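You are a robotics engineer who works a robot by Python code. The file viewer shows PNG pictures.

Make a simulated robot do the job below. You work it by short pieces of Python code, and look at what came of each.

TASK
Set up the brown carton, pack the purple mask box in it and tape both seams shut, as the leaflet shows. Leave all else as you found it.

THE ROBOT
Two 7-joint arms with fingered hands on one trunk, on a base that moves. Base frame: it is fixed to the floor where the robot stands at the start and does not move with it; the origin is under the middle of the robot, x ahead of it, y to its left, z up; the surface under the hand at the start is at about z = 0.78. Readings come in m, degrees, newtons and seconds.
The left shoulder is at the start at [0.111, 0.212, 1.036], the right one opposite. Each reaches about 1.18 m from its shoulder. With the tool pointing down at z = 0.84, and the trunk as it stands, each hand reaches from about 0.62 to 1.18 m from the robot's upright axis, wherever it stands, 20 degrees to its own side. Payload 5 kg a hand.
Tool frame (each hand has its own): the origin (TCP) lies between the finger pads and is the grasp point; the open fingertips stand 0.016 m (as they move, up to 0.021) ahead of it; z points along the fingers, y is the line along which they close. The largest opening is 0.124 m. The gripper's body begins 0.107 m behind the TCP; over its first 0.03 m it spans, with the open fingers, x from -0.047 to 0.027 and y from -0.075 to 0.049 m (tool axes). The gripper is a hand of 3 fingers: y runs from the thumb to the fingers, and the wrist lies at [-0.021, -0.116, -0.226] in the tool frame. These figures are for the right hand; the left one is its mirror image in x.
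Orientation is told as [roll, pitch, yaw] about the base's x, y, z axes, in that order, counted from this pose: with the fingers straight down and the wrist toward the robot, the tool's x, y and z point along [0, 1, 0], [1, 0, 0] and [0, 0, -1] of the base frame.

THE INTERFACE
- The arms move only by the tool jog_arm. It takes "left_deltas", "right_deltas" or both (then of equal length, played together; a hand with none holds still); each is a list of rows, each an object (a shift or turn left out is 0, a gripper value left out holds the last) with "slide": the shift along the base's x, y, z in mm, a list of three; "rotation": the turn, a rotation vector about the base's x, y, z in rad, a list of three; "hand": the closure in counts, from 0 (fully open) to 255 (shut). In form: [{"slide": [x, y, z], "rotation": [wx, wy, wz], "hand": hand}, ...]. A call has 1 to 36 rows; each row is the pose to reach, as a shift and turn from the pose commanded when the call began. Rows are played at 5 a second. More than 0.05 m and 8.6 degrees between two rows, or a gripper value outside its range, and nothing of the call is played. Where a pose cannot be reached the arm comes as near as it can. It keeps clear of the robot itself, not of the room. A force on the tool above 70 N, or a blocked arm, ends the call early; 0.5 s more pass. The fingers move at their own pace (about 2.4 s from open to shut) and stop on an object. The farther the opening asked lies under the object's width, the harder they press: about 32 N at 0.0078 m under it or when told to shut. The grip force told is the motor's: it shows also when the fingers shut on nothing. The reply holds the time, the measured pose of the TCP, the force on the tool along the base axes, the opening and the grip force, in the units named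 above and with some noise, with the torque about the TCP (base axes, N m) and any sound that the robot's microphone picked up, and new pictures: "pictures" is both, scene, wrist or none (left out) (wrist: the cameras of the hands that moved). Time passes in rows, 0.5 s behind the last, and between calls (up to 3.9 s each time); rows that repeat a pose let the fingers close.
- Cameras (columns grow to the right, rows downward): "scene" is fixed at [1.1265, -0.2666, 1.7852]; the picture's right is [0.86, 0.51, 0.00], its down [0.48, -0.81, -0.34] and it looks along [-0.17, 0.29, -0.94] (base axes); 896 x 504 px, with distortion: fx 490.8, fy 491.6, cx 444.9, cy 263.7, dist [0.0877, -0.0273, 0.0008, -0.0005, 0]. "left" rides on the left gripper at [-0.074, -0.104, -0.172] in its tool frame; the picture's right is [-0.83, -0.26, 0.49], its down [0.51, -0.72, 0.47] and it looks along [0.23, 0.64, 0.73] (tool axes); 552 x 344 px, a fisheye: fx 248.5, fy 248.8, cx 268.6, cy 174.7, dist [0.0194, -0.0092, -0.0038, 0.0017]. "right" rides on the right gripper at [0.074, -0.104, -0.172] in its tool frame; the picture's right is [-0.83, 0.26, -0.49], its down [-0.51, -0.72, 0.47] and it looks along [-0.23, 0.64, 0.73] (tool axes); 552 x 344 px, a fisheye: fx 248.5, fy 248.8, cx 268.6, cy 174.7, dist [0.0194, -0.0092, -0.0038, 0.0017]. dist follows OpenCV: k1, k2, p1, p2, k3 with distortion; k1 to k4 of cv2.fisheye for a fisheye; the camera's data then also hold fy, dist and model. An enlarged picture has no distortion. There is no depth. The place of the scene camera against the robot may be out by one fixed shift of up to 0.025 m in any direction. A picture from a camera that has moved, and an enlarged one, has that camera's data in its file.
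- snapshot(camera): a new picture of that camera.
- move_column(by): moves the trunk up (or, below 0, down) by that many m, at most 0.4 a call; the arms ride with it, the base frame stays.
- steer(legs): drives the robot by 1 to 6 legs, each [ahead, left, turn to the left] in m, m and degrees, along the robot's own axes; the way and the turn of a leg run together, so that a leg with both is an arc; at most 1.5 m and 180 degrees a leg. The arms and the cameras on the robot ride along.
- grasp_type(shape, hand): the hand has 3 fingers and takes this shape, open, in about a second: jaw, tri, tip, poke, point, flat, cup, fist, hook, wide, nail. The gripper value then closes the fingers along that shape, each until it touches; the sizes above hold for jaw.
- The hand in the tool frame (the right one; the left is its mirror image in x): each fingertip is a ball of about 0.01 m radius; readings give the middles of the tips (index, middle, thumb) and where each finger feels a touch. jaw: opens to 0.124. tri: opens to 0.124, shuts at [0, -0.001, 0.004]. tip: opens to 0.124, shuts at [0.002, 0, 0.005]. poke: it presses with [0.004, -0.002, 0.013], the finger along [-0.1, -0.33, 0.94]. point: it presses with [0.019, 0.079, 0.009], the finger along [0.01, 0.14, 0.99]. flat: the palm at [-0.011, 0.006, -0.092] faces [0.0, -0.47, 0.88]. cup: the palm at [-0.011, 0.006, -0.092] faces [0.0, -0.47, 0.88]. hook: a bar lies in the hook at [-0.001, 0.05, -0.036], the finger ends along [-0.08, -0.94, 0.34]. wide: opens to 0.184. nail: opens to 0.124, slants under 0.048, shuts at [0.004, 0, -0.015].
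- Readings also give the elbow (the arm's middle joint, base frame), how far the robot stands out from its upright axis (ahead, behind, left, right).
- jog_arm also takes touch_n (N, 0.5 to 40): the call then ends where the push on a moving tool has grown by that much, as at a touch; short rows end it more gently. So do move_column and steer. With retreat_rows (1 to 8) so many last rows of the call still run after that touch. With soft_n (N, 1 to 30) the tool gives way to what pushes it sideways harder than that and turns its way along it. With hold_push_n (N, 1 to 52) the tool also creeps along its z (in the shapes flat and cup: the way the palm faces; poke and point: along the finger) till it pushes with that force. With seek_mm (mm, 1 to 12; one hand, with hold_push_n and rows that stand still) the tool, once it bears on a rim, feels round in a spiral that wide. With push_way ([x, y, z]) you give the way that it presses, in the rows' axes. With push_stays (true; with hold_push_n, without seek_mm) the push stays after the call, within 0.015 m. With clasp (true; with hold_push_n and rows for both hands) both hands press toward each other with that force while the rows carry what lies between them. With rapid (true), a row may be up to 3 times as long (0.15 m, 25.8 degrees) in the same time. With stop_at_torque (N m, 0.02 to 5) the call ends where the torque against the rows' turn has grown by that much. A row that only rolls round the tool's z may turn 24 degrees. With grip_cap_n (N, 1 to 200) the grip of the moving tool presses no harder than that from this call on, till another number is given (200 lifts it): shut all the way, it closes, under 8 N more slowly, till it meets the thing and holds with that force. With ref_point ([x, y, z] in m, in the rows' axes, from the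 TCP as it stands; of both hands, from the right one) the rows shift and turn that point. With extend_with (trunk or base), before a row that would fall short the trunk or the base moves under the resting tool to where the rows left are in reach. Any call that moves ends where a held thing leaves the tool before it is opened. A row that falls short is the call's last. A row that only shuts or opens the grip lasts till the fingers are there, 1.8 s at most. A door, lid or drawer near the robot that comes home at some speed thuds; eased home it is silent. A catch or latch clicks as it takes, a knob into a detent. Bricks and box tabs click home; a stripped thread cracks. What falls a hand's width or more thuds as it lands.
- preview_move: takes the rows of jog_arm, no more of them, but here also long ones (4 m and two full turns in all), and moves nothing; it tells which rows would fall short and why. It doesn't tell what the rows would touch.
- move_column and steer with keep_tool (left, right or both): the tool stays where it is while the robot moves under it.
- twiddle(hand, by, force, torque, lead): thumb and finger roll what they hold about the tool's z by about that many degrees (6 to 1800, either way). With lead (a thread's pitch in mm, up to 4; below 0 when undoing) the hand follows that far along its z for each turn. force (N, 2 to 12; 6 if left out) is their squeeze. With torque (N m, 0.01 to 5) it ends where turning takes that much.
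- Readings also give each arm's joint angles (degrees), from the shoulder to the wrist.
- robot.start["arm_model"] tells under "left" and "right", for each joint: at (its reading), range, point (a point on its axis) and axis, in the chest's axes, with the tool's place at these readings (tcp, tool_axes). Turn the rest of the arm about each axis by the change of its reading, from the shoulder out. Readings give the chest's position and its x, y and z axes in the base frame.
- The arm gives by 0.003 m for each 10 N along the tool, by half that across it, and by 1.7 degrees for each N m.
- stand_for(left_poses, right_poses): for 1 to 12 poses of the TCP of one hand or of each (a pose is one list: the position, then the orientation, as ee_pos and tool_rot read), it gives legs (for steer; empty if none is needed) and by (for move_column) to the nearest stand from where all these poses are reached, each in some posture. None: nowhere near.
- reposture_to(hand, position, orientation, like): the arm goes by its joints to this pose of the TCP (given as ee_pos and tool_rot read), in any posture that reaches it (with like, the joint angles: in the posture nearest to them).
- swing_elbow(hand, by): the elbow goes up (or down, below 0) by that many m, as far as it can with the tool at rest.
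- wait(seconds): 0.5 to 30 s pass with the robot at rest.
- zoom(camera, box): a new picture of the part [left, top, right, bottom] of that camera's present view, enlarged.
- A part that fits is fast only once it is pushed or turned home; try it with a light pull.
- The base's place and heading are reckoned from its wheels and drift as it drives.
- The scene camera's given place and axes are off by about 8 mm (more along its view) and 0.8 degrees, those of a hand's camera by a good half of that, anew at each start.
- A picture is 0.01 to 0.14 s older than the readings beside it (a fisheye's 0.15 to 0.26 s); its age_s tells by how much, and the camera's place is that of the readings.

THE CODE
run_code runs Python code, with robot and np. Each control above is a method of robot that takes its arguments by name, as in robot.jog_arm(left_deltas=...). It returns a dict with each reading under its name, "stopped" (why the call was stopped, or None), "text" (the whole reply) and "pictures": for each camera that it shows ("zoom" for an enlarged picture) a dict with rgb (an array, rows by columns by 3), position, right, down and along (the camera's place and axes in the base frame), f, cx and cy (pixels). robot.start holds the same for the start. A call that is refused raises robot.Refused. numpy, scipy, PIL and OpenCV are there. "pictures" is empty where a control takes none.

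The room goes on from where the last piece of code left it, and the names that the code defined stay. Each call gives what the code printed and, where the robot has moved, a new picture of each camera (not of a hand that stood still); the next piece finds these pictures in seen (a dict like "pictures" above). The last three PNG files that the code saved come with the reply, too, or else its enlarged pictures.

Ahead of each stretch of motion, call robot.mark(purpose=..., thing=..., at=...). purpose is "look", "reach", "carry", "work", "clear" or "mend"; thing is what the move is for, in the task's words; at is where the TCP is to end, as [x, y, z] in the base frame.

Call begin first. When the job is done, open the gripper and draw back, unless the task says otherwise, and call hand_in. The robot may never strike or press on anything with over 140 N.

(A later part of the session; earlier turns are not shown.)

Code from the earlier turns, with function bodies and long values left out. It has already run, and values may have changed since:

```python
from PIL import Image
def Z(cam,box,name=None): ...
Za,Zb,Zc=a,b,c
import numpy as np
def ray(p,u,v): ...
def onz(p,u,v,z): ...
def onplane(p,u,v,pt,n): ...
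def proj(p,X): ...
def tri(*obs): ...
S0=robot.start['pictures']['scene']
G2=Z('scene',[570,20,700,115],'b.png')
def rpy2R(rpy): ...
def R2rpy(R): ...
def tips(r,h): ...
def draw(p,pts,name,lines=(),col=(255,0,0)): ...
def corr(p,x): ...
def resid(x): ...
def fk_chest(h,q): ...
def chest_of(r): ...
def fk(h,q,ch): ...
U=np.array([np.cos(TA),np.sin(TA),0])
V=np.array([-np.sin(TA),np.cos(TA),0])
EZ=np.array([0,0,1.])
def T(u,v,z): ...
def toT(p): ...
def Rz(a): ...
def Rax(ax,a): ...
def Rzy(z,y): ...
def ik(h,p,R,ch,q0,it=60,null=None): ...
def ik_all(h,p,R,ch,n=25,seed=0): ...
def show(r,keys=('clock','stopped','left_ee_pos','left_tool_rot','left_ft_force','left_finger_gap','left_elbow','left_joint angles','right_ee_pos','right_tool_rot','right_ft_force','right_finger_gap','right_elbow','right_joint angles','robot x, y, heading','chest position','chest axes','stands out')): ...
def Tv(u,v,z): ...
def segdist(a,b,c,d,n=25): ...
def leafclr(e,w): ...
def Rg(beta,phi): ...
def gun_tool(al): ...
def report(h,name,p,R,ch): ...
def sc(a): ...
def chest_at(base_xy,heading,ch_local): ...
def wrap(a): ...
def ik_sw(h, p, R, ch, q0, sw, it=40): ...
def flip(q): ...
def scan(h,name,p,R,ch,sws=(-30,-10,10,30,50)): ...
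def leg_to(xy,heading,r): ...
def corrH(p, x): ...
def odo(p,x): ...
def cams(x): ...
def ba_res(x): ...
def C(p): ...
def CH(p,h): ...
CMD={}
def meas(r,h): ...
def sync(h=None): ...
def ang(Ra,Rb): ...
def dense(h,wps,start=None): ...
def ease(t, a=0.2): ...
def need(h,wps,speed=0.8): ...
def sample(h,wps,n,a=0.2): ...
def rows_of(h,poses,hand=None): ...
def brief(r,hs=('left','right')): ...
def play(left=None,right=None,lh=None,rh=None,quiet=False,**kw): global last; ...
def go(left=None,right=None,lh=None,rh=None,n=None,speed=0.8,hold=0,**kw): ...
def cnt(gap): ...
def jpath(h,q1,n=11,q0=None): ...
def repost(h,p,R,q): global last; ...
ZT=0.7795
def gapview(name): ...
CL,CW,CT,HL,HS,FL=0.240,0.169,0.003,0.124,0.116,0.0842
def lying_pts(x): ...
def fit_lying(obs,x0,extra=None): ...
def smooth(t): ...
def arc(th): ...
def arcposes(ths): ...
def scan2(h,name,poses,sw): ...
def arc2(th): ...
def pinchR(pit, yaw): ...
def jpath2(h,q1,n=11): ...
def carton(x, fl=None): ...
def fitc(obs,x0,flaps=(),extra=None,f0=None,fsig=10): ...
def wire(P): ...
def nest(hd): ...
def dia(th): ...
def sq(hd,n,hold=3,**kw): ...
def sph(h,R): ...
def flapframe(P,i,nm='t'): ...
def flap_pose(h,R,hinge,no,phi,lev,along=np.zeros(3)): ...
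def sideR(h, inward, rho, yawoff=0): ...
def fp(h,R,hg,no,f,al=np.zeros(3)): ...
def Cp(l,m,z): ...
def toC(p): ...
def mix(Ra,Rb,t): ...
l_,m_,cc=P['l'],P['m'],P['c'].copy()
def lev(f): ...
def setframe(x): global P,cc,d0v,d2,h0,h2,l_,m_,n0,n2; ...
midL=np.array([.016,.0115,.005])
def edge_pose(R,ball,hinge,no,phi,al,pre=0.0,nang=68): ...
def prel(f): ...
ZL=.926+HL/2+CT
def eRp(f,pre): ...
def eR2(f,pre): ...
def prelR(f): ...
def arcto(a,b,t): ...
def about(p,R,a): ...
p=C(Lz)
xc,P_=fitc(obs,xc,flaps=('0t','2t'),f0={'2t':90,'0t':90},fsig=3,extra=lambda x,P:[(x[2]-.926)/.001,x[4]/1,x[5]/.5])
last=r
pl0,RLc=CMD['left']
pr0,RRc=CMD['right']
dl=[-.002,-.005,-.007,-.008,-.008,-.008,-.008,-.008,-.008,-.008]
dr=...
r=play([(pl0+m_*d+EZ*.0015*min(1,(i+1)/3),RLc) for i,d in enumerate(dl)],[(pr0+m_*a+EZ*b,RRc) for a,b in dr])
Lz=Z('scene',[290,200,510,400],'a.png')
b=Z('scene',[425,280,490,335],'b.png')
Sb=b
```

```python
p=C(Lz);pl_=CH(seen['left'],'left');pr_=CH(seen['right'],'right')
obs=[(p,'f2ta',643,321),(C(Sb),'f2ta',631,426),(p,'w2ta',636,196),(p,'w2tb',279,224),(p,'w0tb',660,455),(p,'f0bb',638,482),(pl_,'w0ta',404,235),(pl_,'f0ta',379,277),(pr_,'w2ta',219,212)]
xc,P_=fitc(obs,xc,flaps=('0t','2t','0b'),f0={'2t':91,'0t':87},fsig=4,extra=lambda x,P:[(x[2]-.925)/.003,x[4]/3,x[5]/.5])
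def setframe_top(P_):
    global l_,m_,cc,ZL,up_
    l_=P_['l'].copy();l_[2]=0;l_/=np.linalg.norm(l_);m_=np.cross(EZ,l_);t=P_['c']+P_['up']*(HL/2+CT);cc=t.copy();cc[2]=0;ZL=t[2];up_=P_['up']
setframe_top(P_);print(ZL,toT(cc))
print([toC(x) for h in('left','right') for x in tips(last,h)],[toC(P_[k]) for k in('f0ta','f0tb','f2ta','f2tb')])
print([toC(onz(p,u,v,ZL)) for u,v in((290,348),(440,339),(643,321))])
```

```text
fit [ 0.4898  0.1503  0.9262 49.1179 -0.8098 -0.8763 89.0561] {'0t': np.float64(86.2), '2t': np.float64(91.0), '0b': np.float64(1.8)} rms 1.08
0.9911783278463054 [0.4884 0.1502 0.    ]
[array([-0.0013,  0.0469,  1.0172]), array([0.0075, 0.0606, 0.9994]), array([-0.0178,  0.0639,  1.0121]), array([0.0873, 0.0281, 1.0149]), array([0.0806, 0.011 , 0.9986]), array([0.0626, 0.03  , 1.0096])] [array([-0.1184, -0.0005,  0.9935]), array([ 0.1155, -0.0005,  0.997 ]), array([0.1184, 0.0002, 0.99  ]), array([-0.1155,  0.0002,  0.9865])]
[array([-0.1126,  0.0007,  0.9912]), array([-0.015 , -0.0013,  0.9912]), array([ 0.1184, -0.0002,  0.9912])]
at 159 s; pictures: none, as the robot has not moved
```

```python
ch=chest_of(last)
def tapepose(s_,dz,phi,al,be=None,c0=None,top=None,gp=np.array([-.195,.04,0])):
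    be=np.degrees(np.arctan2(l_@V,l_@U)) if be is None else be;G=Rg(be,phi);b=Tv(np.cos(np.radians(be)),np.sin(np.radians(be)),0)
    return (cc if c0 is None else c0)+s_*b+((top or ZL)+dz)*EZ+G@gp,G@gun_tool(al)
for al in(0,20,35):
  for sw in(-35,-15):
    scan2('left','al %d'%al,[tapepose(*a,al) for a in((-.136,-.05,275),(-.12,.012,280),(0,.012,290),(.136,-.05,330),(.136,-.05,285))],sw)
# back wall: foot line and sign
S_=C(S0)
print([toT(onz(C(Za),*q,ZT)) for q in[(533,505),(895,93),(550,505),(895,115)]])
Ws=Z('scene',[740,120,895,300],'a.png');Image.fromarray(seen['left']['rgb']).save('b.png')
```

```text
left al 0 sw -35
    [ 69   7 -79 110 -33 -91 167] flip [147  91 -13] elbow [0.14 0.52 1.02] wrist [0.14 0.09 1.13]
    [ 73   8 -73 113 -25 -92 166] flip [155  92 -14] elbow [0.16 0.53 1.05] wrist [0.16 0.11 1.2 ]
    [ 72  20 -62 112 -11 -79 170] flip [169  79 -10] elbow [0.15 0.63 1.06] wrist [0.26 0.23 1.22]
    [ 70  31 -49  89  32 -50 171] flip [-148   50   -9] elbow [0.11 0.72 1.07] wrist [0.45 0.46 1.16]
    [ 67  27 -57 104 -14 -62 167] flip [166  62 -13] elbow [0.11 0.68 1.04] wrist [0.34 0.32 1.15]
left al 0 sw -15
    [  85    8  -93  110  -21  -99 -177] flip [159  99   3] elbow [0.2  0.53 1.13] wrist [0.14 0.09 1.13]
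    [  89   11  -87  113  -13  -98 -178] flip [167  98   2] elbow [0.21 0.55 1.16] wrist [0.16 0.11 1.2 ]
    [  89   25  -80  112   -3  -81 -173] flip [177  81   7] elbow [0.19 0.67 1.17] wrist [0.26 0.23 1.22]
    [  84   38  -72   89   34  -42 -172] flip [-146   42    8] elbow [0.13 0.76 1.16] wrist [0.45 0.46 1.16]
    [  83   32  -78  104  -10  -65 -175] flip [170  65   5] elbow [0.15 0.72 1.14] wrist [0.34 0.32 1.15]
left al 20 sw -35
    [  74    5  -74  112  -13 -100  151] flip [167 100 -29] elbow [0.16 0.51 1.05] wrist [0.15 0.09 1.21]
    [  78    7  -67  114   -4 -101  151] flip [176 101 -29] elbow [0.18 0.52 1.09] wrist [0.17 0.12 1.28]
    [ 78  20 -58 112  11 -87 151] flip [-169   87  -29] elbow [0.17 0.63 1.1 ] wrist [0.28 0.25 1.29]
    [ 75  31 -48  81  58 -56 140] flip [-122   56  -40] elbow [0.13 0.72 1.11] wrist [0.5 0.5 1.2]
    [ 72  27 -54 104   9 -71 144] flip [-171   71  -36] elbow [0.13 0.69 1.08] wrist [0.36 0.33 1.22]
left al 20 sw -15
    [  90    8  -88  112    0 -102  169] flip [-180  102  -11] elbow [0.22 0.53 1.17] wrist [0.15 0.09 1.21]
    [  94   11  -82  114    9 -100  168] flip [-171  100  -12] elbow [0.23 0.55 1.2 ] wrist [0.17 0.12 1.28]
    [ 93  26 -76 112  20 -82 168] flip [-160   82  -12] elbow [0.2  0.68 1.21] wrist [0.28 0.25 1.29]
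    [ 88  38 -71  81  68 -44 148] flip [-112   44  -32] elbow [0.14 0.76 1.19] wrist [0.5 0.5 1.2]
    [ 88  33 -75 104  14 -68 161] flip [-166   68  -19] elbow [0.16 0.73 1.18] wrist [0.36 0.33 1.22]
left al 35 sw -35
    [  78    3  -70  110    1 -108  142] flip [-179  108  -38] elbow [0.18 0.49 1.08] wrist [0.17 0.08 1.26]
    [  82    5  -64  111   10 -108  142] flip [-170  108  -38] elbow [0.2  0.5  1.12] wrist [0.2  0.11 1.33]
    [ 82  18 -56 107  25 -94 140] flip [-155   94  -40] elbow [0.19 0.62 1.13] wrist [0.31 0.25 1.34]
    [ 80  29 -49  71  72 -66 120] flip [-108   66  -60] elbow [0.16 0.71 1.14] wrist [0.55 0.52 1.23]
    [ 77  25 -53 101  22 -81 131] flip [-158   81  -49] elbow [0.16 0.67 1.11] wrist [0.38 0.33 1.28]
left al 35 sw -15
    [  93    6  -84  110   16 -105  159] flip [-164  105  -21] elbow [0.23 0.51 1.2 ] wrist [0.17 0.08 1.26]
    [  97   10  -78  111   25 -103  159] flip [-155  103  -21] elbow [0.23 0.54 1.23] wrist [0.2  0.11 1.33]
    [ 97  25 -74 107  36 -85 154] flip [-144   85  -26] elbow [0.21 0.67 1.24] wrist [0.31 0.25 1.34]
    [ 92  35 -71  71  87 -54 123] flip [-93  54 -57] elbow [0.17 0.74 1.21] wrist [0.55 0.52 1.23]
    [ 93  31 -74 101  31 -74 145] flip [-149   74  -35] elbow [0.18 0.72 1.21] wrist [0.38 0.33 1.28]
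[array([0.7578, 0.0826, 0.7795]), array([0.759 , 0.7294, 0.7795]), array([0.7705, 0.0951, 0.7795]), array([0.7756, 0.706 , 0.7795])]
at 159 s; pictures: a.png, b.png
```

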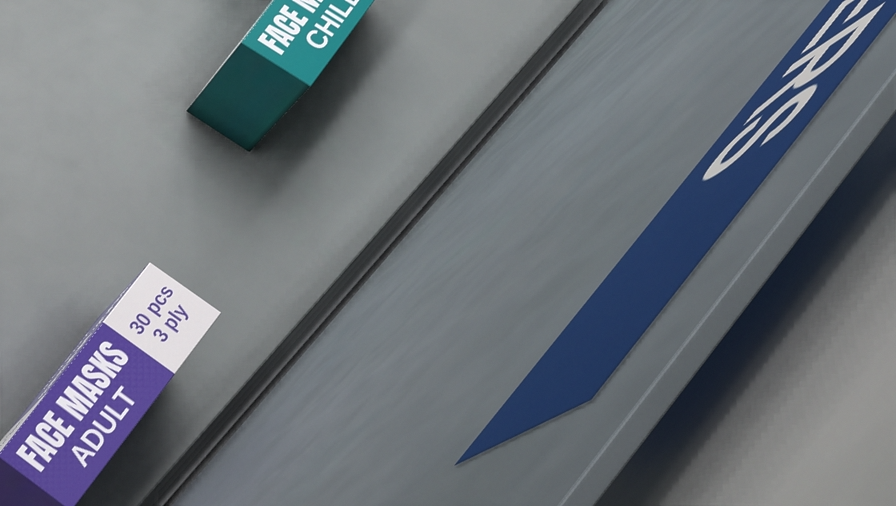

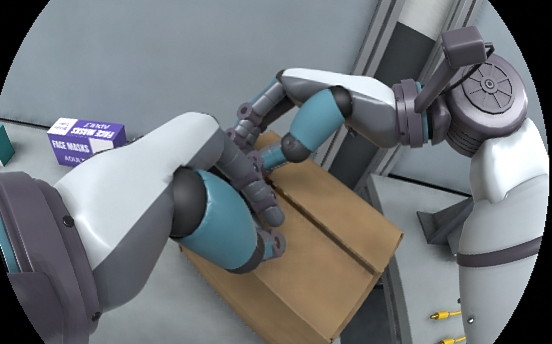

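```python
pl0,RLc=CMD['left'];pr0,RRc=CMD['right']
ZL=0.991
tgtL=Cp(-0.025,0.0,ZL+0.0105-0.0045)-RLc@midL
robot.mark(purpose='mend',thing='brown carton',at=[float(x) for x in tgtL])
r=go(left=[(pl0+EZ*.018-m_*.005,RLc),(tgtL+EZ*.022+m_*.004,RLc),(tgtL+EZ*.012,RLc),(tgtL,RLc)],n=9,hold=2)
print([toC(tips(r,h)[1]) for h in('left','right')])
Lz=Z('scene',[350,260,490,360],'a.png')
```

```text
t 161.9 stopped None
  left T [0.4582 0.1164 1.0142] rot [-43.7, -1.0, 5.0] err mm [-5.4 -3.6  2.5] 1.4deg F [-14.7  -1.4   2.5] M [ 0.12 -0.41  0.7 ] gap 0.0048 grip 0.0 elb [0.21 0.66 1.27] q [ 103   24 -104  106   23  -59  143]
  * left_mean force [-14.04, 1.54, 1.55]
  * left_touch [None, [0.0136, 0.0566, -0.054], None]
  * right_mean force [13.69, -2.12, 5.01]
  * right_touch [None, [-0.0211, 0.0073, 0.015], [0.0025, -0.0401, -0.0388]]
  * left joints allow a turn about the tool's z of [360.0, -100.0]
[array([-0.0302,  0.0037,  1.0003]), array([0.0819, 0.0086, 0.9987])]
at 162 s; pictures: scene, left, a.png
```

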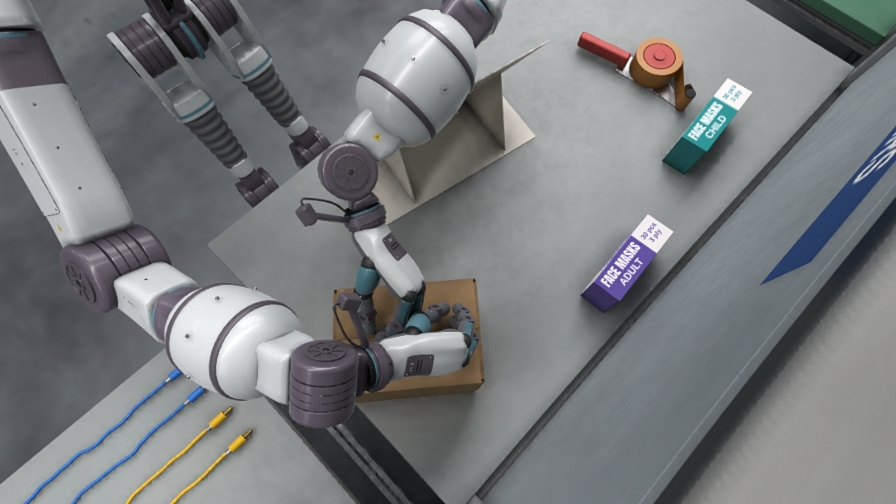

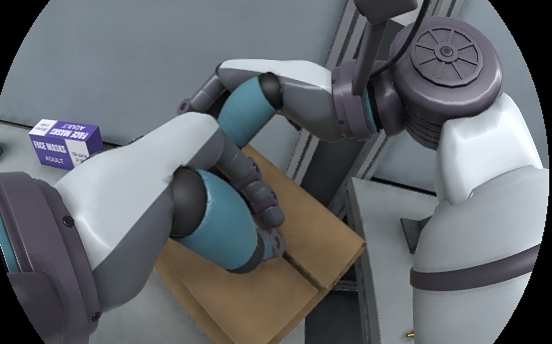

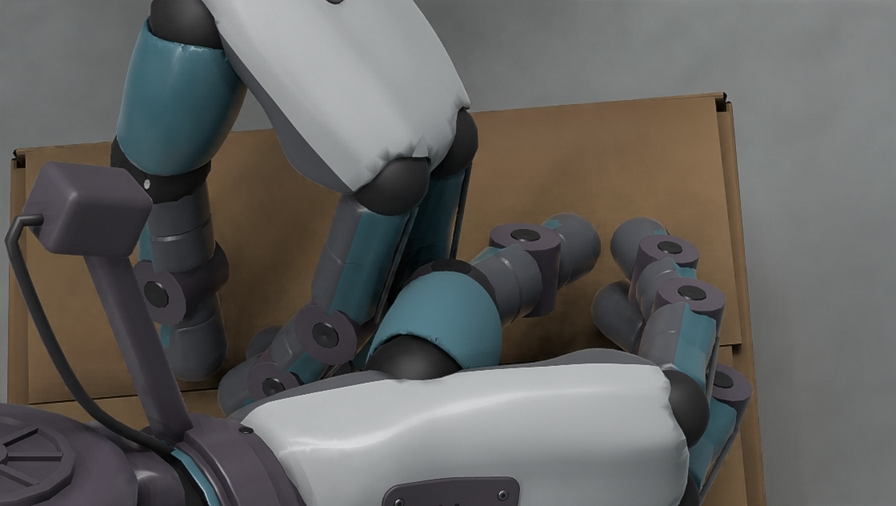

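```python
pr0,RRc=CMD['right']
Rpush=sideR('right',m_,25,-3.5)
ppush=Cp(-0.02,-(CW/2+CT+0.0105+0.0055+0.008),0.893)
robot.mark(purpose='mend',thing='brown carton',at=[float(x) for x in ppush])
wr=[(pr0+U*.015+EZ*.012,RRc),(pr0+U*.03-m_*.05+EZ*.035,mix(RRc,Rpush,.25)),(Cp(0.02,-.14,1.01),mix(RRc,Rpush,.8)),(ppush-m_*.012+EZ*.03,Rpush),(ppush,Rpush)]
n=16;Rr=sample('right',wr,n,a=.12)
print(robot.preview_move(right_deltas=rows_of('right',Rr))['text'])
r=play(None,Rr+[Rr[-1]],None,[248]*3+[0]*(n-2));brief(r,['left'])
print([toC(x) for x in tips(r,'right')],toC(tips(r,'left')[1]))
Lz=Z('scene',[310,240,510,420],'a.png')
```

```text
every row is in reach
right fingertips at the last pose, as now bent (base frame): [[1.049, -0.255, 0.891], [1.06, -0.275, 0.881], [1.034, -0.274, 0.89]]
t 165.5 stopped None
  right T [0.5593 0.0602 0.8936] rot [25.2, 0.0, 31.5] err mm [-0.4 -1.9  0.6] 0.3deg F [ 2.5 -1.7  2.3] M [-0.03  0.02  0.03] gap 0.1179 grip 0.0 elb [ 0.12 -0.12  1.06] q [ 70  25 -28  54  79 -82 -34]
  * left_touch [[-0.0028, 0.0146, 0.0165], [0.0211, 0.0066, 0.0143], None]
  * right_touch [[0.0161, 0.0704, 0.0077], None, [0.0081, -0.0742, 0.0057]]
  * right joints allow a turn about the tool's z of [160.0, -30.0]
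t 165.5 stopped None
  left T [0.4632 0.1199 1.0164] rot [-43.7, -0.5, 4.2] err mm [-0.5 -0.1  4.7] 0.6deg F [-1.   1.3  5.4] M [ 0.03 -0.02 -0.01] gap 0.0039 grip 0.1 elb [0.21 0.66 1.27] q [ 104   25 -104  106   24  -57  141]
  * left_touch [[-0.0028, 0.0146, 0.0165], [0.0211, 0.0066, 0.0143], None]
  * right_touch [[0.0161, 0.0704, 0.0077], None, [0.0081, -0.0742, 0.0057]]
  * right joints allow a turn about the tool's z of [160.0, -30.0]
[array([ 0.0499, -0.1074,  0.8947]), array([ 0.05  , -0.1288,  0.8824]), array([-0.0946, -0.1085,  0.8917])] [-0.0263  0.0018  1.0036]
at 166 s; pictures: scene, right, left, a.png
```

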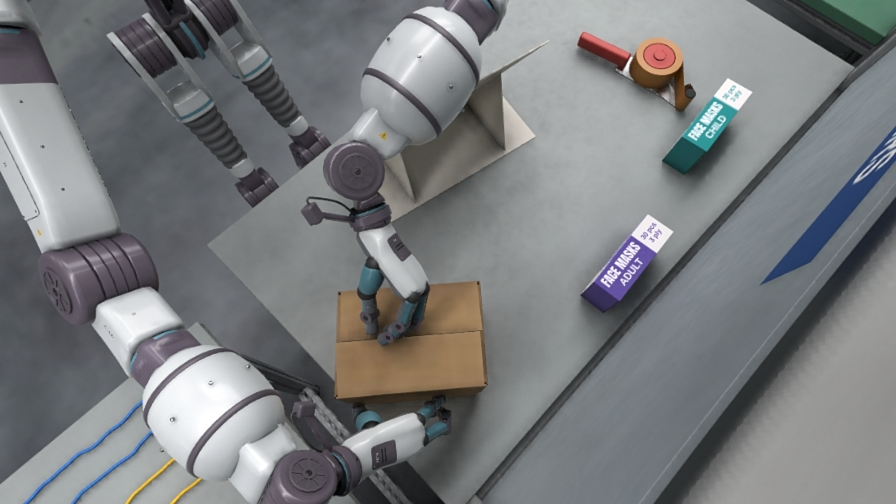

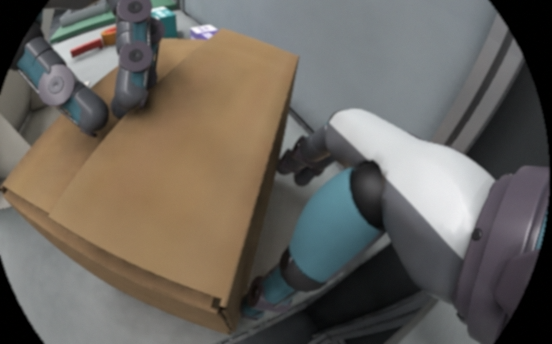

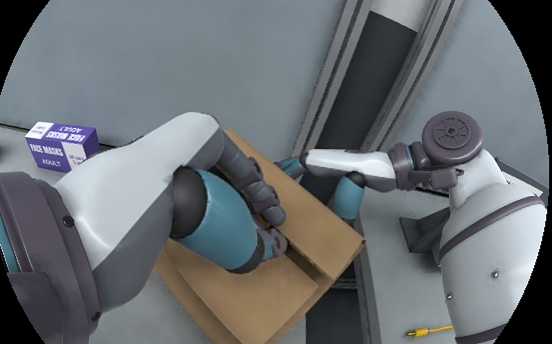

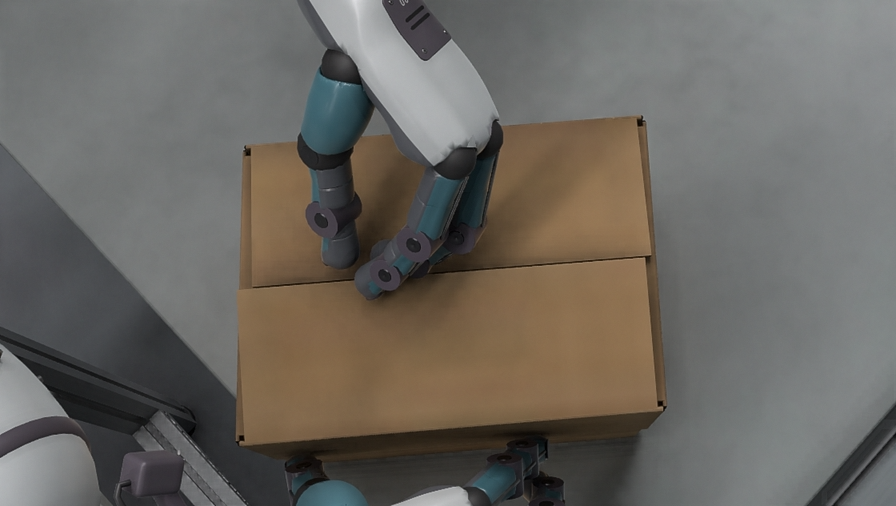

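```python
p=C(Lz);pl_=CH(seen['left'],'left');pr_=CH(seen['right'],'right')
obs=[(p,'f2ta',651,255),(p,'f2tb',252,287),(p,'f0ta',238,290),(p,'f0tb',646,258),(p,'w2ta',643,117),(p,'w2tb',244,147),(p,'w0tb',666,409),(p,'w0ta',238,445),(p,'f0bb',641,433),(pl_,'w0ta',366,241),(pr_,'f0ta',49,215),(pr_,'w0ta',222,305),(pr_,'w0tb',298,57)]
xc,P_=fitc(obs,xc,flaps=('0t','2t','0b'),f0={'2t':90,'0t':78},fsig=6,extra=lambda x,P:[(x[2]-.925)/.003,x[4]/3,x[5]/.5])
setframe_top(P_);be0=xc[3];c0=cc.copy();c1=T(.405,.215,0);be1=30
pl0,RLc=CMD['left'];pr0,RRc=CMD['right'];bl=pl0+RLc@midL
def rigid(t):
    Q=Rz((be1-be0)*t);c=c0+(c1-c0)*t
    return (c+Q@(bl-c0)+EZ*.001-Rz(-5*t)@RLc@midL+m_*.002*min(1,t*10),Rz(-5*t)@RLc),(c+Q@(pr0-c0)+m_*.002*min(1,t*10),Q@RRc)
robot.mark(purpose='carry',thing='brown carton',at=[float(x) for x in rigid(1)[1][0]])
n=18;ts=list(ease(np.arange(1,n+1)/n,.15))
r=play([rigid(t)[0] for t in ts],[rigid(t)[1] for t in ts])
Lz=Z('scene',[270,180,490,380],'a.png')
```

```text
fit [ 0.4984  0.1508  0.9248 49.0989  1.1537 -0.2992 88.587 ] {'0t': np.float64(80.4), '2t': np.float64(86.3), '0b': np.float64(-1.8)} rms 1.46
t 169.6 stopped None
  left T [0.3622 0.1972 1.0147] rot [-43.9, -0.2, -1.2] err mm [-0.3 -0.   2. ] 0.3deg F [-0.5  1.9  6.3] M [ 0.   -0.05 -0.05] gap 0.0035 grip 0.0 elb [0.16 0.76 1.28] q [ 104   38 -106  124   19  -57  141]
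  right T [0.4323 0.1137 0.8927] rot [24.8, 0.0, 12.3] err mm [ 0.3  0.  -0.3] 0.2deg F [ 2.3 -2.6  0.7] M [-0.07  0.03  0.18] gap 0.1121 grip 0.1 elb [-0.02 -0.19  0.99] q [ 47  36 -25  95  67 -70   5]
  * left_touch [[-0.0029, 0.0134, 0.016], [0.0212, 0.0069, 0.0138], [-0.0035, -0.0177, 0.0166]]
  * right_touch [None, None, [0.0065, -0.0699, 0.0078]]
  * left joints allow a turn about the tool's z of [360.0, -90.0]
  * right joints allow a turn about the tool's z of [170.0, -170.0]
at 170 s; pictures: scene, right, left, a.png
```

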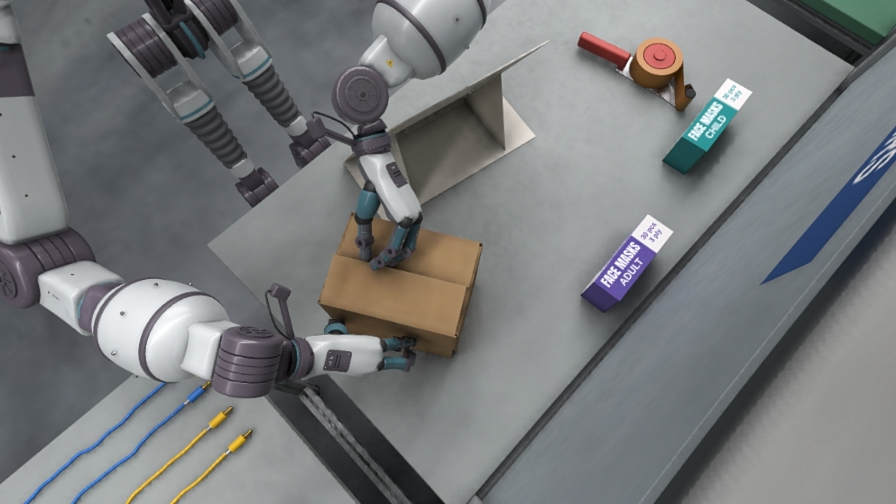

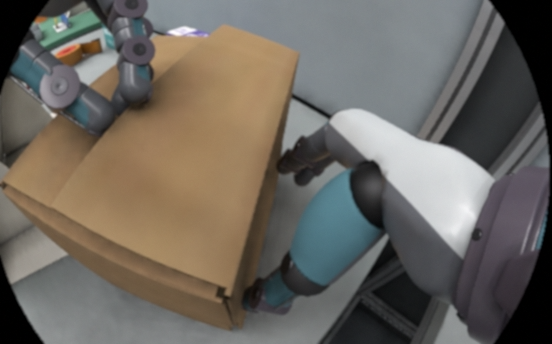

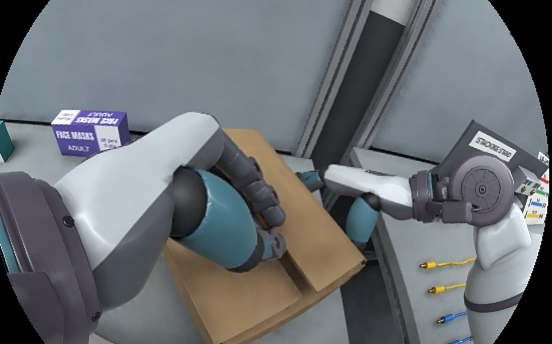

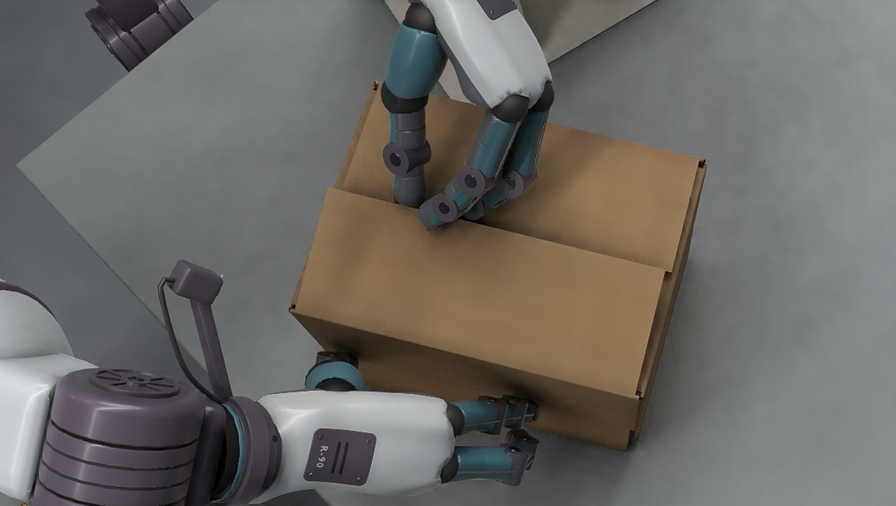

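```python
setframe([.405,.215,.926,30]);ZL=0.991
pr0,RRc=CMD['right']
Rhook=Rax(m_,0)@sideR('right',m_,42);Rhook=Rax(Rhook[:,0],0)@Rhook
# pitch about the hand's own x so the fingers reach lower than the thumb
Rh0=sideR('right',m_,42)
for sg in(1,-1):
    Rt=Rax(Rh0[:,0],sg*16)@Rh0
    if (Rt@[0,1,0])[2]<0:Rhook=Rt
gapH=0.04
thH=np.array([0,-(gapH/2+.0115),.003]);miH=np.array([-.016,gapH/2+.0095,.005]);ixH=np.array([.008,gapH/2+.0095,.005])
Mc=np.array([l_,m_,EZ])
print('middle rel thumb',Mc@Rhook@(miH-thH),'index',Mc@Rhook@(ixH-thH),'cam',Mc@Rhook@(np.array([.074,-.104,-.172])-thH),'wrist',Mc@Rhook@(np.array([-.021,-.116,-.226])-thH))
above=Cp(.085,-.02,ZL+.065)-Rhook@thH
robot.mark(purpose='reach',thing='brown carton',at=[float(x) for x in Cp(.08,0,ZL+.01)-Rhook@thH])
r=go(right=[(pr0-m_*.025+EZ*.01,RRc),(Cp(.06,-.135,1.02),mix(RRc,Rhook,.6)),(above,Rhook)],rh=cnt(gapH),n=13,hold=1);brief(r,['left'])
Lz=Z('scene',[270,180,490,380],'a.png')
```

```text
middle rel thumb [ 0.0581  0.0006 -0.0246] index [ 0.0581  0.0185 -0.0086] cam [-0.0215 -0.0709  0.1894] wrist [-0.0181 -0.1785  0.1668]
t 173.0 stopped None
  right T [0.5132 0.2586 1.05  ] rot [43.0, 11.8, 26.6] err mm [-0.4 -0.5 -1.7] 0.1deg F [ 0.2 -0.4 -0.1] M [0.03 0.02 0.02] gap 0.0378 grip 0.1 elb [ 0.16 -0.05  1.09] q [ 74  17 -30  67  80 -91   8]
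  * left_touch [[-0.0034, 0.0129, 0.0157], [0.0209, 0.0068, 0.0153], None]
  * right joints allow a turn about the tool's z of [120.0, -60.0]
t 173.0 stopped None
  left T [0.3624 0.1968 1.0142] rot [-43.9, -0.2, -1.1] err mm [-0.1 -0.4  1.5] 0.3deg F [ 1.1 -1.   3.8] M [ 0.01 -0.03  0.  ] gap 0.0032 grip 0.0 elb [0.16 0.76 1.28] q [ 103   38 -106  123   19  -57  141]
  * left_touch [[-0.0034, 0.0129, 0.0157], [0.0209, 0.0068, 0.0153], None]
  * right joints allow a turn about the tool's z of [120.0, -60.0]
at 173 s; pictures: scene, right, a.png
```

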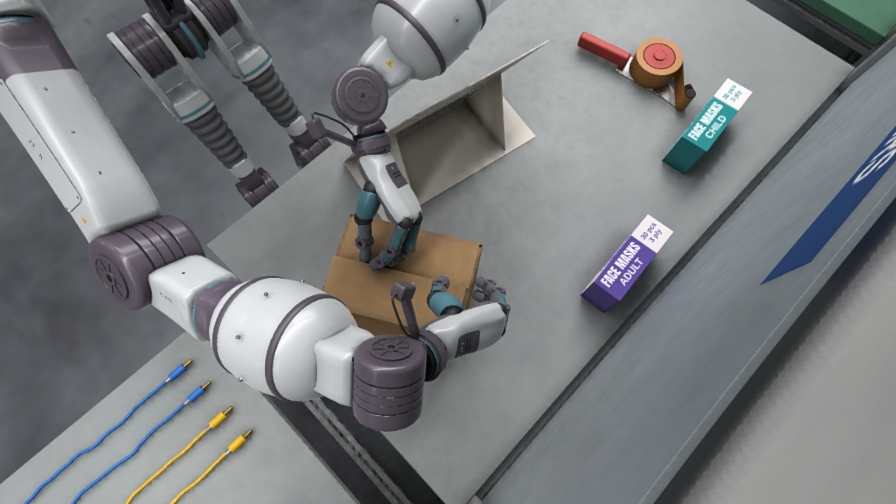

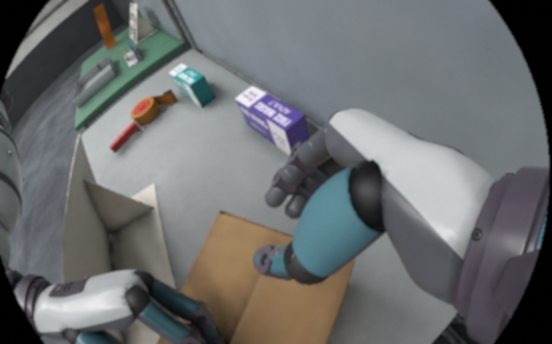

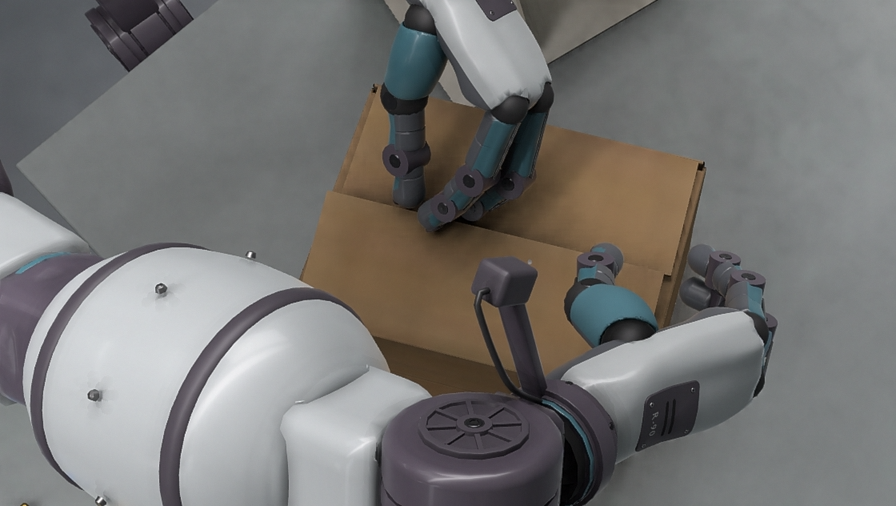

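```python
Ls=robot.snapshot(camera='left')['pictures']['left']
La=Z('left',[225,120,385,343],'a.png');Rb=Z('right',[170,200,370,343],'b.png')
```

```text
at 173 s; pictures: a.png, b.png
```

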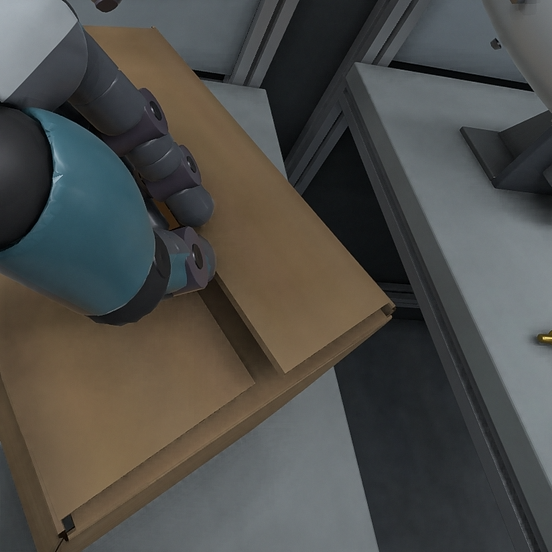

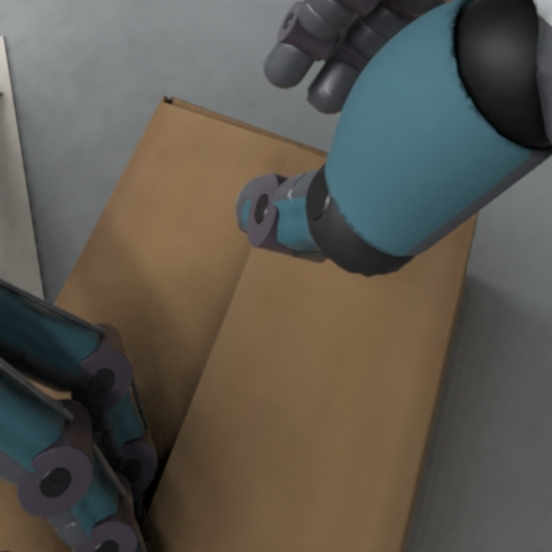

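```python
p=C(Lz);la=CH(La,'left');rb=CH(Rb,'right')
obs=[(p,'f2ta',671,275),(p,'f0ta',326,191),(p,'f0tb',664,274),(p,'w2ta',702,161),(p,'w2tb',374,85),(la,'w0ta',396,307),(la,'f0ta',284,375),(la,'f2tb',256,384),(la,'w2tb',57,535),(la,'w0tb',155,29),(rb,'w2ta',164,97)]
xc,P_=fitc(obs,[.405,.215,.925,30,0,0,89],flaps=('0t','2t'),f0={'2t':90,'0t':78},fsig=6,extra=lambda x,P:[(x[2]-.925)/.003,x[4]/3,x[5]/.5])
setframe_top(P_);print(ZL,toT(cc),[toC(P_[k]) for k in('f0ta','f0tb','f2ta','f2tb','w1ta','w1tb','w3ta','w3tb')])
print([toC(x) for h in('left','right') for x in tips(last,h)]);print(last['right_fingertips'])
draw(CH(Ls,'left'),[],'a.png',wire(P_))
```

```text
fit [ 0.4071  0.2161  0.9251 30.3789  1.2701  0.4972 88.3712] {'0t': np.float64(78.7), '2t': np.float64(90.8)} rms 1.00
0.9901115850802991 [0.4083 0.2152 0.    ] [array([-0.1193, -0.0025,  1.0061]), array([ 0.1147, -0.0025,  1.0041]), array([0.1194, 0.0003, 0.9864]), array([-0.1146,  0.0003,  0.9884]), array([ 0.1205, -0.0844,  0.9802]), array([0.1254, 0.0845, 0.9839]), array([-0.1206,  0.0847,  0.986 ]), array([-0.1255, -0.0842,  0.9823])]
[array([-0.042 , -0.0049,  1.0172]), array([-0.0355,  0.0116,  1.0004]), array([-0.0616,  0.0079,  1.0118]), array([ 0.1391, -0.001 ,  1.0459]), array([ 0.1388, -0.0191,  1.0302]), array([ 0.081 , -0.0188,  1.0542])]
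[[0.0083, 0.0291, 0.0051], [-0.0157, 0.0288, 0.0048], [0.0003, -0.0317, 0.0035]]
at 173 s; pictures: a.png
```

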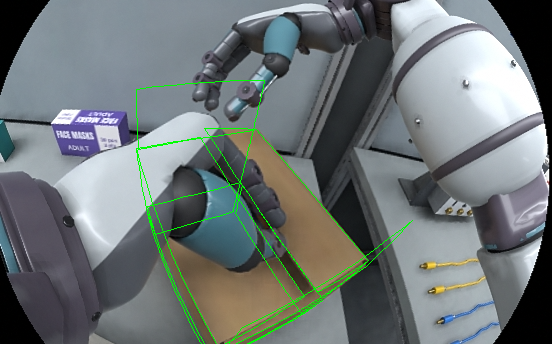

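```python
CMD['right']=(CMD['right'][0]+Tv(-0.0004,-0.0005,-0.0015),CMD['right'][1])
thH=np.array([0,-.0317,.0035])
tg=Cp(.0775,-.002,0.9975)-Rhook@thH
robot.mark(purpose='work',thing='brown carton',at=[float(x) for x in tg])
r=go(right=[(tg+EZ*.03+l_*.002-m_*.001,Rhook),(tg,Rhook)],n=8,hold=2)
print([toC(x) for x in tips(r,'right')])
pl0,RLc=CMD['left']
r=go(left=[(pl0+EZ*.03,RLc)],n=4,hold=2);brief(r,['right'])
Lz=Z('scene',[330,220,500,350],'a.png')
```

```text
t 175.5 stopped None
  right T [0.5021 0.2727 0.9969] rot [43.2, 12.0, 26.5] err mm [0.5 1.2 3.4] 0.2deg F [-0.1  0.4  6.9] M [-0.17  0.19 -0.03] gap 0.0385 grip 0.0 elb [ 0.14 -0.05  1.06] q [ 71  17 -32  67  79 -88   6]
  * left_mean force [0.88, -0.75, 2.91]
  * left_touch [None, [0.0221, 0.0079, 0.0154], None]
  * right_mean force [0.58, 0.29, 5.76]
  * right_touch [None, None, [-0.0061, -0.0328, 0.0132]]
  * right joints allow a turn about the tool's z of [130.0, -60.0]
[array([0.1367, 0.0167, 0.9928]), array([ 0.1363, -0.0013,  0.977 ]), array([0.0797, 0.0007, 1.0019])]
t 177.2 stopped None
  left T [0.3613 0.1978 1.0438] rot [-43.8, 0.0, -1.1] err mm [-1.2  0.6  1.1] 0.3deg F [-0.6 -0.7  0. ] M [-0.01 -0.01  0.  ] gap 0.0028 grip 0.1 elb [0.17 0.77 1.29] q [ 106   38 -105  125   23  -58  140]
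  * left_mean force [-0.08, 0.43, 0.13]
  * right_mean force [1.2, 1.21, 8.82]
  * right_touch [None, None, [-0.009, -0.0328, 0.0131]]
  * left joints allow a turn about the tool's z of [360.0, -90.0]
t 177.2 stopped None
  right T [0.5022 0.2722 0.9974] rot [43.2, 12.1, 26.5] err mm [0.6 0.7 3.9] 0.3deg F [0.7 0.8 7.9] M [-0.18  0.21 -0.05] gap 0.0409 grip 0.1 elb [ 0.14 -0.04  1.06] q [ 71  17 -32  67  79 -88   6]
  * left_mean force [-0.08, 0.43, 0.13]
  * right_mean force [1.2, 1.21, 8.82]
  * right_touch [None, None, [-0.009, -0.0328, 0.0131]]
  * left joints allow a turn about the tool's z of [360.0, -90.0]
at 177 s; pictures: scene, right, left, a.png
```

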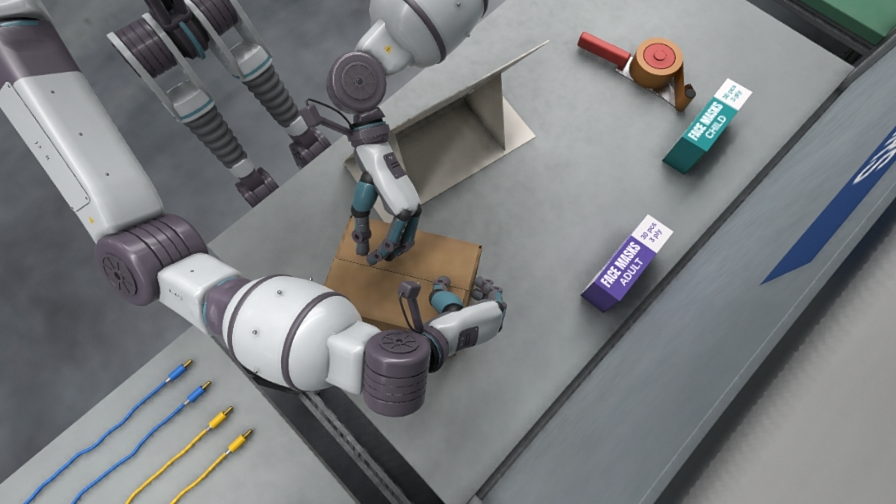

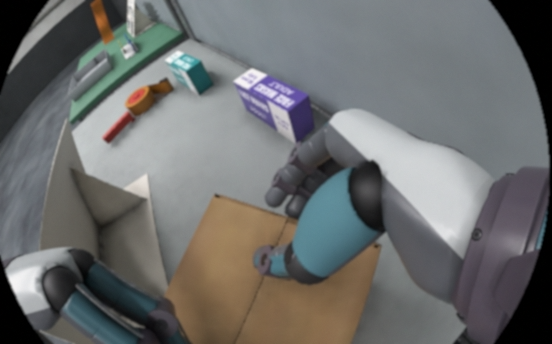

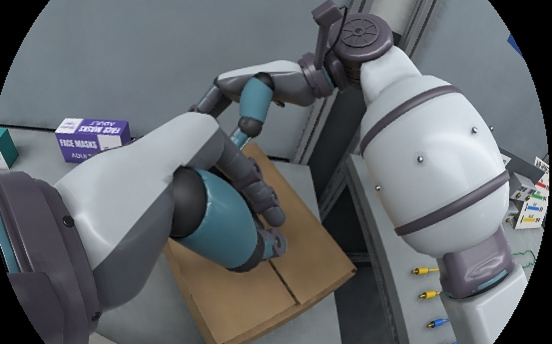

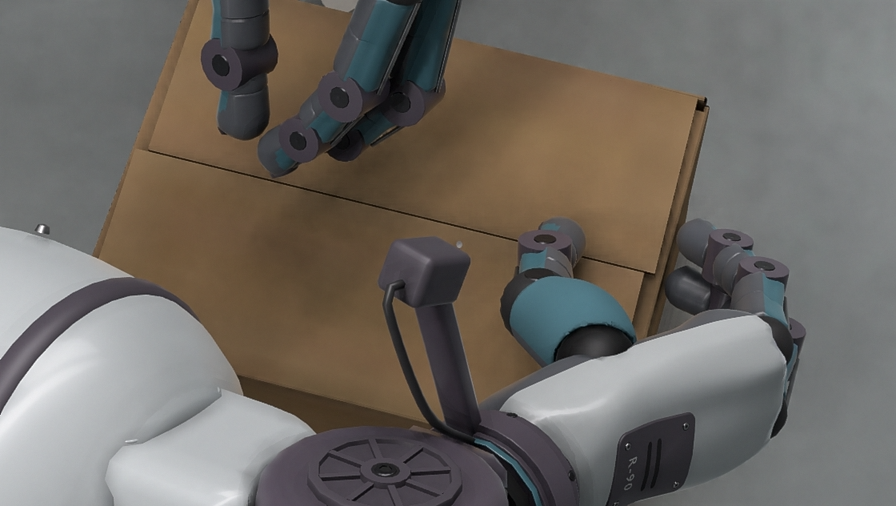

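```python
g2=C(G2)
for z in(.818,.822):print(z,[onz(g2,*q,z) for q in[(182,62),(166,76),(428,181),(412,198)]])
print([onz(g2,*q,.792) for q in[(146,130),(392,250)]])
Gr=Z('right',[95,80,185,150],'a.png')
print([onz(g2,*q,.7825) for q in[(349,263),(426,195),(600,410),(661,457)]])
```

```text
0.818 [array([0.9586, 0.719 , 0.818 ]), array([0.9557, 0.7078, 0.818 ]), array([1.0849, 0.7138, 0.818 ]), array([1.0824, 0.7012, 0.818 ])]
0.822 [array([0.9593, 0.7149, 0.822 ]), array([0.9564, 0.7037, 0.822 ]), array([1.085 , 0.7098, 0.822 ]), array([1.0825, 0.6972, 0.822 ])]
[array([0.9566, 0.6998, 0.792 ]), array([1.085 , 0.6947, 0.792 ])]
[array([1.0701, 0.6868, 0.7825]), array([1.0857, 0.7414, 0.7825]), array([1.2029, 0.6694, 0.7825]), array([1.2367, 0.6596, 0.7825])]
at 177 s; pictures: a.png
```

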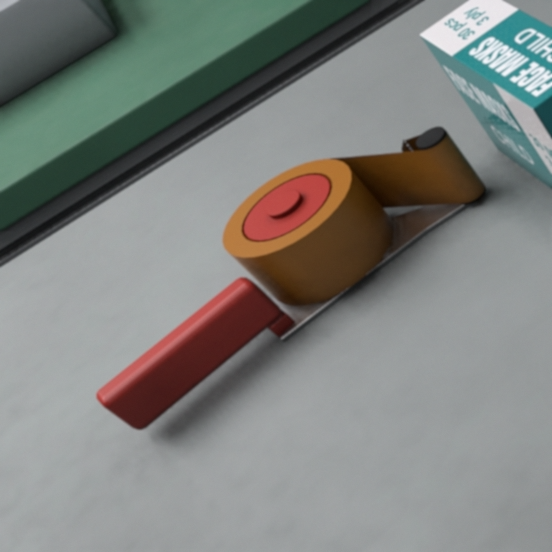

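```python
gr=CH(Gr,'right')
for nm,a,b in(('rear top left',(182,62),(98,397)),('rear bottom right',(146,130),(139,429)),('front top left',(428,181),(245,278)),('plate',(349,263),(282,338)),('roller',(740,391),(429,137)),('hub',(577,191),(286,203))):
    print(nm,*tri((g2,*a),(gr,*b)))
al=28;gyaw=-2.4
Rgun0=Rz(gyaw);Rgrab=Rgun0@gun_tool(al)
grip0=np.array([1.052,0.7045,0.806])
pre=grip0-Rgrab[:,2]*0.11+EZ*0.02
o=ik_sw('left',pre,Rgrab,chest_of(last),np.array([60,70,-60,70,-47,59,59.]),5,it=100);q1=o[0];print(q1,toT(o[1]))
o2=ik_sw('left',grip0,Rgrab,chest_of(last),q1,0,it=100);print(o2[0])
jpath2('left',q1);jpath('left',q1)
```

```text
rear top left [0.9579 0.7164 0.8208] [0.0012 0.0012]
rear bottom right [0.9573 0.6945 0.7974] [0.0001 0.0001]
front top left [1.085  0.7085 0.8233] [0.0001 0.0001]
plate [1.0701 0.683  0.7866] [0.0002 0.0002]
roller [1.2466 0.6575 0.8395] [0.0013 0.0013]
hub [1.1456 0.7208 0.8396] [0. 0.]
[-18.7053  79.6505  24.4467  82.7603 -51.4157  57.0461  62.1483] [-0.2468  0.9755  1.2438]
[ 26.5799  71.113  -20.4586  65.8477 -54.959   58.2154  54.3101]
  0.0 [0.36 0.2  1.04] cam [0.25 0.24 1.22] wrist [0.21 0.34 1.19] elb [0.16 0.77 1.29]
  0.1 [0.4  0.2  1.06] cam [0.27 0.27 1.22] wrist [0.25 0.37 1.17] elb [0.13 0.79 1.22]
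  0.2 [0.44 0.24 1.07] cam [0.29 0.33 1.2 ] wrist [0.28 0.42 1.15] elb [0.09 0.82 1.16]
  0.3 [0.47 0.32 1.06] cam [0.3  0.4  1.16] wrist [0.3  0.5  1.11] elb [0.03 0.85 1.12]
  0.4 [0.49 0.41 1.04] cam [0.3  0.49 1.12] wrist [0.31 0.59 1.08] elb [-0.03  0.87  1.1 ]
  0.5 [0.48 0.52 1.  ] cam [0.29 0.58 1.06] wrist [0.29 0.69 1.04] elb [-0.09  0.9   1.09]
  0.6 [0.46 0.63 0.96] cam [0.26 0.68 1.02] wrist [0.27 0.79 1.03] elb [-0.15  0.92  1.1 ]
  0.7 [0.42 0.74 0.93] cam [0.22 0.79 0.99] wrist [0.23 0.89 1.03] elb [-0.19  0.94  1.13]
  0.8 [0.37 0.84 0.92] cam [0.17 0.89 0.98] wrist [0.2  0.97 1.05] elb [-0.23  0.95  1.16]
  0.9 [0.32 0.92 0.91] cam [0.13 0.99 1.  ] wrist [0.18 1.04 1.09] elb [-0.25  0.97  1.2 ]
  1.0 [0.27 1.   0.92] cam [0.11 1.07 1.04] wrist [0.17 1.09 1.13] elb [-0.25  0.98  1.24]
  0.0 [0.362 0.197 1.043] wrist [0.21 0.34 1.19] elb [0.16 0.77 1.29] clr 0.15 0.12
  0.1 [0.398 0.196 1.064] wrist [0.25 0.37 1.17] elb [0.13 0.79 1.22] clr 0.13 0.13
  0.2 [0.439 0.239 1.073] wrist [0.28 0.42 1.15] elb [0.09 0.82 1.16] clr 0.11 0.12
  0.3 [0.472 0.316 1.063] wrist [0.3  0.5  1.11] elb [0.03 0.85 1.12] clr 0.07 0.09
  0.4 [0.488 0.415 1.036] wrist [0.31 0.59 1.08] elb [-0.03  0.87  1.1 ] clr 0.03 0.06
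  0.5 [0.483 0.523 0.999] wrist [0.29 0.69 1.04] elb [-0.09  0.9   1.09] clr 0.01 0.01
  0.6 [0.458 0.633 0.962] wrist [0.27 0.79 1.03] elb [-0.15  0.92  1.1 ] clr 0.06 0.04
  0.7 [0.418 0.739 0.933] wrist [0.23 0.89 1.03] elb [-0.19  0.94  1.13] clr 0.16 0.10
  0.8 [0.369 0.837 0.915] wrist [0.2  0.97 1.05] elb [-0.23  0.95  1.16] clr 0.26 0.16
  0.9 [0.319 0.923 0.913] wrist [0.18 1.04 1.09] elb [-0.25  0.97  1.2 ] clr 0.34 0.21
  1.0 [0.275 0.997 0.923] wrist [0.17 1.09 1.13] elb [-0.25  0.98  1.24] clr 0.40 0.26
at 177 s; pictures: none, as the robot has not moved
```

```python
ch=chest_of(last)
pl0,RLc=CMD['left']
grip0=np.array([1.052,0.7015,0.808]);pre=grip0-Rgrab[:,2]*0.10+EZ*0.02
wl=[(T(.40,.27,1.13),rpy2R([-22,0,-12])),(T(.43,.56,1.18),rpy2R([0,0,-42])),(T(.37,.87,1.09),rpy2R([16,0,-78])),(pre,Rgrab)]
n=need('left',wl,0.85);print(n);L=sample('left',wl,n)
def simrows(h,poses,sw,step=3):
    q=np.array(last[h+'_joint angles']);out=[]
    for i,(p,R) in enumerate(poses):
        o=ik_sw(h,p,R,chest_of(last),q,sw,it=60)
        if o is None:print(i,'none');continue
        q=o[0]
        if i%step==0 or i==len(poses)-1:print(i,np.round(q).astype(int),'tcp',np.round(toT(p),2),'wrist',np.round(toT(o[2]),2),'elb',np.round(toT(o[1]),2),'clr %.2f %.2f'%(leafclr(o[1],o[2]),leafclr(o[2],p)))
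simrows('left',L,-5)
print(robot.preview_move(left_deltas=rows_of('left',L))['text'])
```

```text
34
0 [ 93  40 -90 125  24 -62 128] tcp [0.36 0.2  1.04] wrist [0.21 0.34 1.19] elb [0.14 0.78 1.22] clr 0.15 0.12
3 [ 97  40 -87 123  35 -64 117] tcp [0.38 0.22 1.08] wrist [0.23 0.35 1.24] elb [0.15 0.78 1.24] clr 0.20 0.16
6 [103  42 -83 119  53 -69  94] tcp [0.4  0.26 1.13] wrist [0.28 0.37 1.32] elb [0.15 0.79 1.29] clr 0.27 0.21
9 [107  49 -82 116  64 -67  68] tcp [0.42 0.35 1.16] wrist [0.31 0.45 1.37] elb [0.11 0.84 1.31] clr 0.30 0.23
12 [110  58 -82 112  75 -64  40] tcp [0.43 0.47 1.17] wrist [0.33 0.55 1.39] elb [0.05 0.89 1.33] clr 0.33 0.23
15 [112  67 -83 109  85 -62  13] tcp [0.43 0.58 1.18] wrist [0.33 0.66 1.4 ] elb [-0.01  0.93  1.34] clr 0.35 0.21
18 [109  76 -82 105  95 -59 -16] tcp [0.41 0.69 1.16] wrist [0.32 0.77 1.38] elb [-0.08  0.96  1.33] clr 0.34 0.17
21 [ 92  83 -69  99 106 -59 -46] tcp [0.39 0.8  1.12] wrist [0.3  0.88 1.35] elb [-0.14  0.97  1.31] clr 0.34 0.15
24 [ 51  85 -30  91 113 -62 -73] tcp [0.36 0.89 1.08] wrist [0.27 0.97 1.3 ] elb [-0.17  0.98  1.28] clr 0.36 0.18
27 [  5  80  12  87 117 -62 -94] tcp [0.33 0.95 1.  ] wrist [0.22 1.04 1.22] elb [-0.21  0.97  1.24] clr 0.37 0.23
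30 [  -4   75   19   84  118  -62 -109] tcp [0.29 0.99 0.94] wrist [0.18 1.08 1.15] elb [-0.24  0.97  1.21] clr 0.39 0.26
33 [  -5   74   19   82  119  -62 -114] tcp [0.28 1.   0.92] wrist [0.17 1.09 1.13] elb [-0.25  0.96  1.19] clr 0.39 0.26
every row is in reach
left fingertips at the last pose, as now bent (base frame): [[0.999, 0.693, 0.909], [1.02, 0.691, 0.921], [1.007, 0.716, 0.915]]
at 177 s; pictures: scene
```

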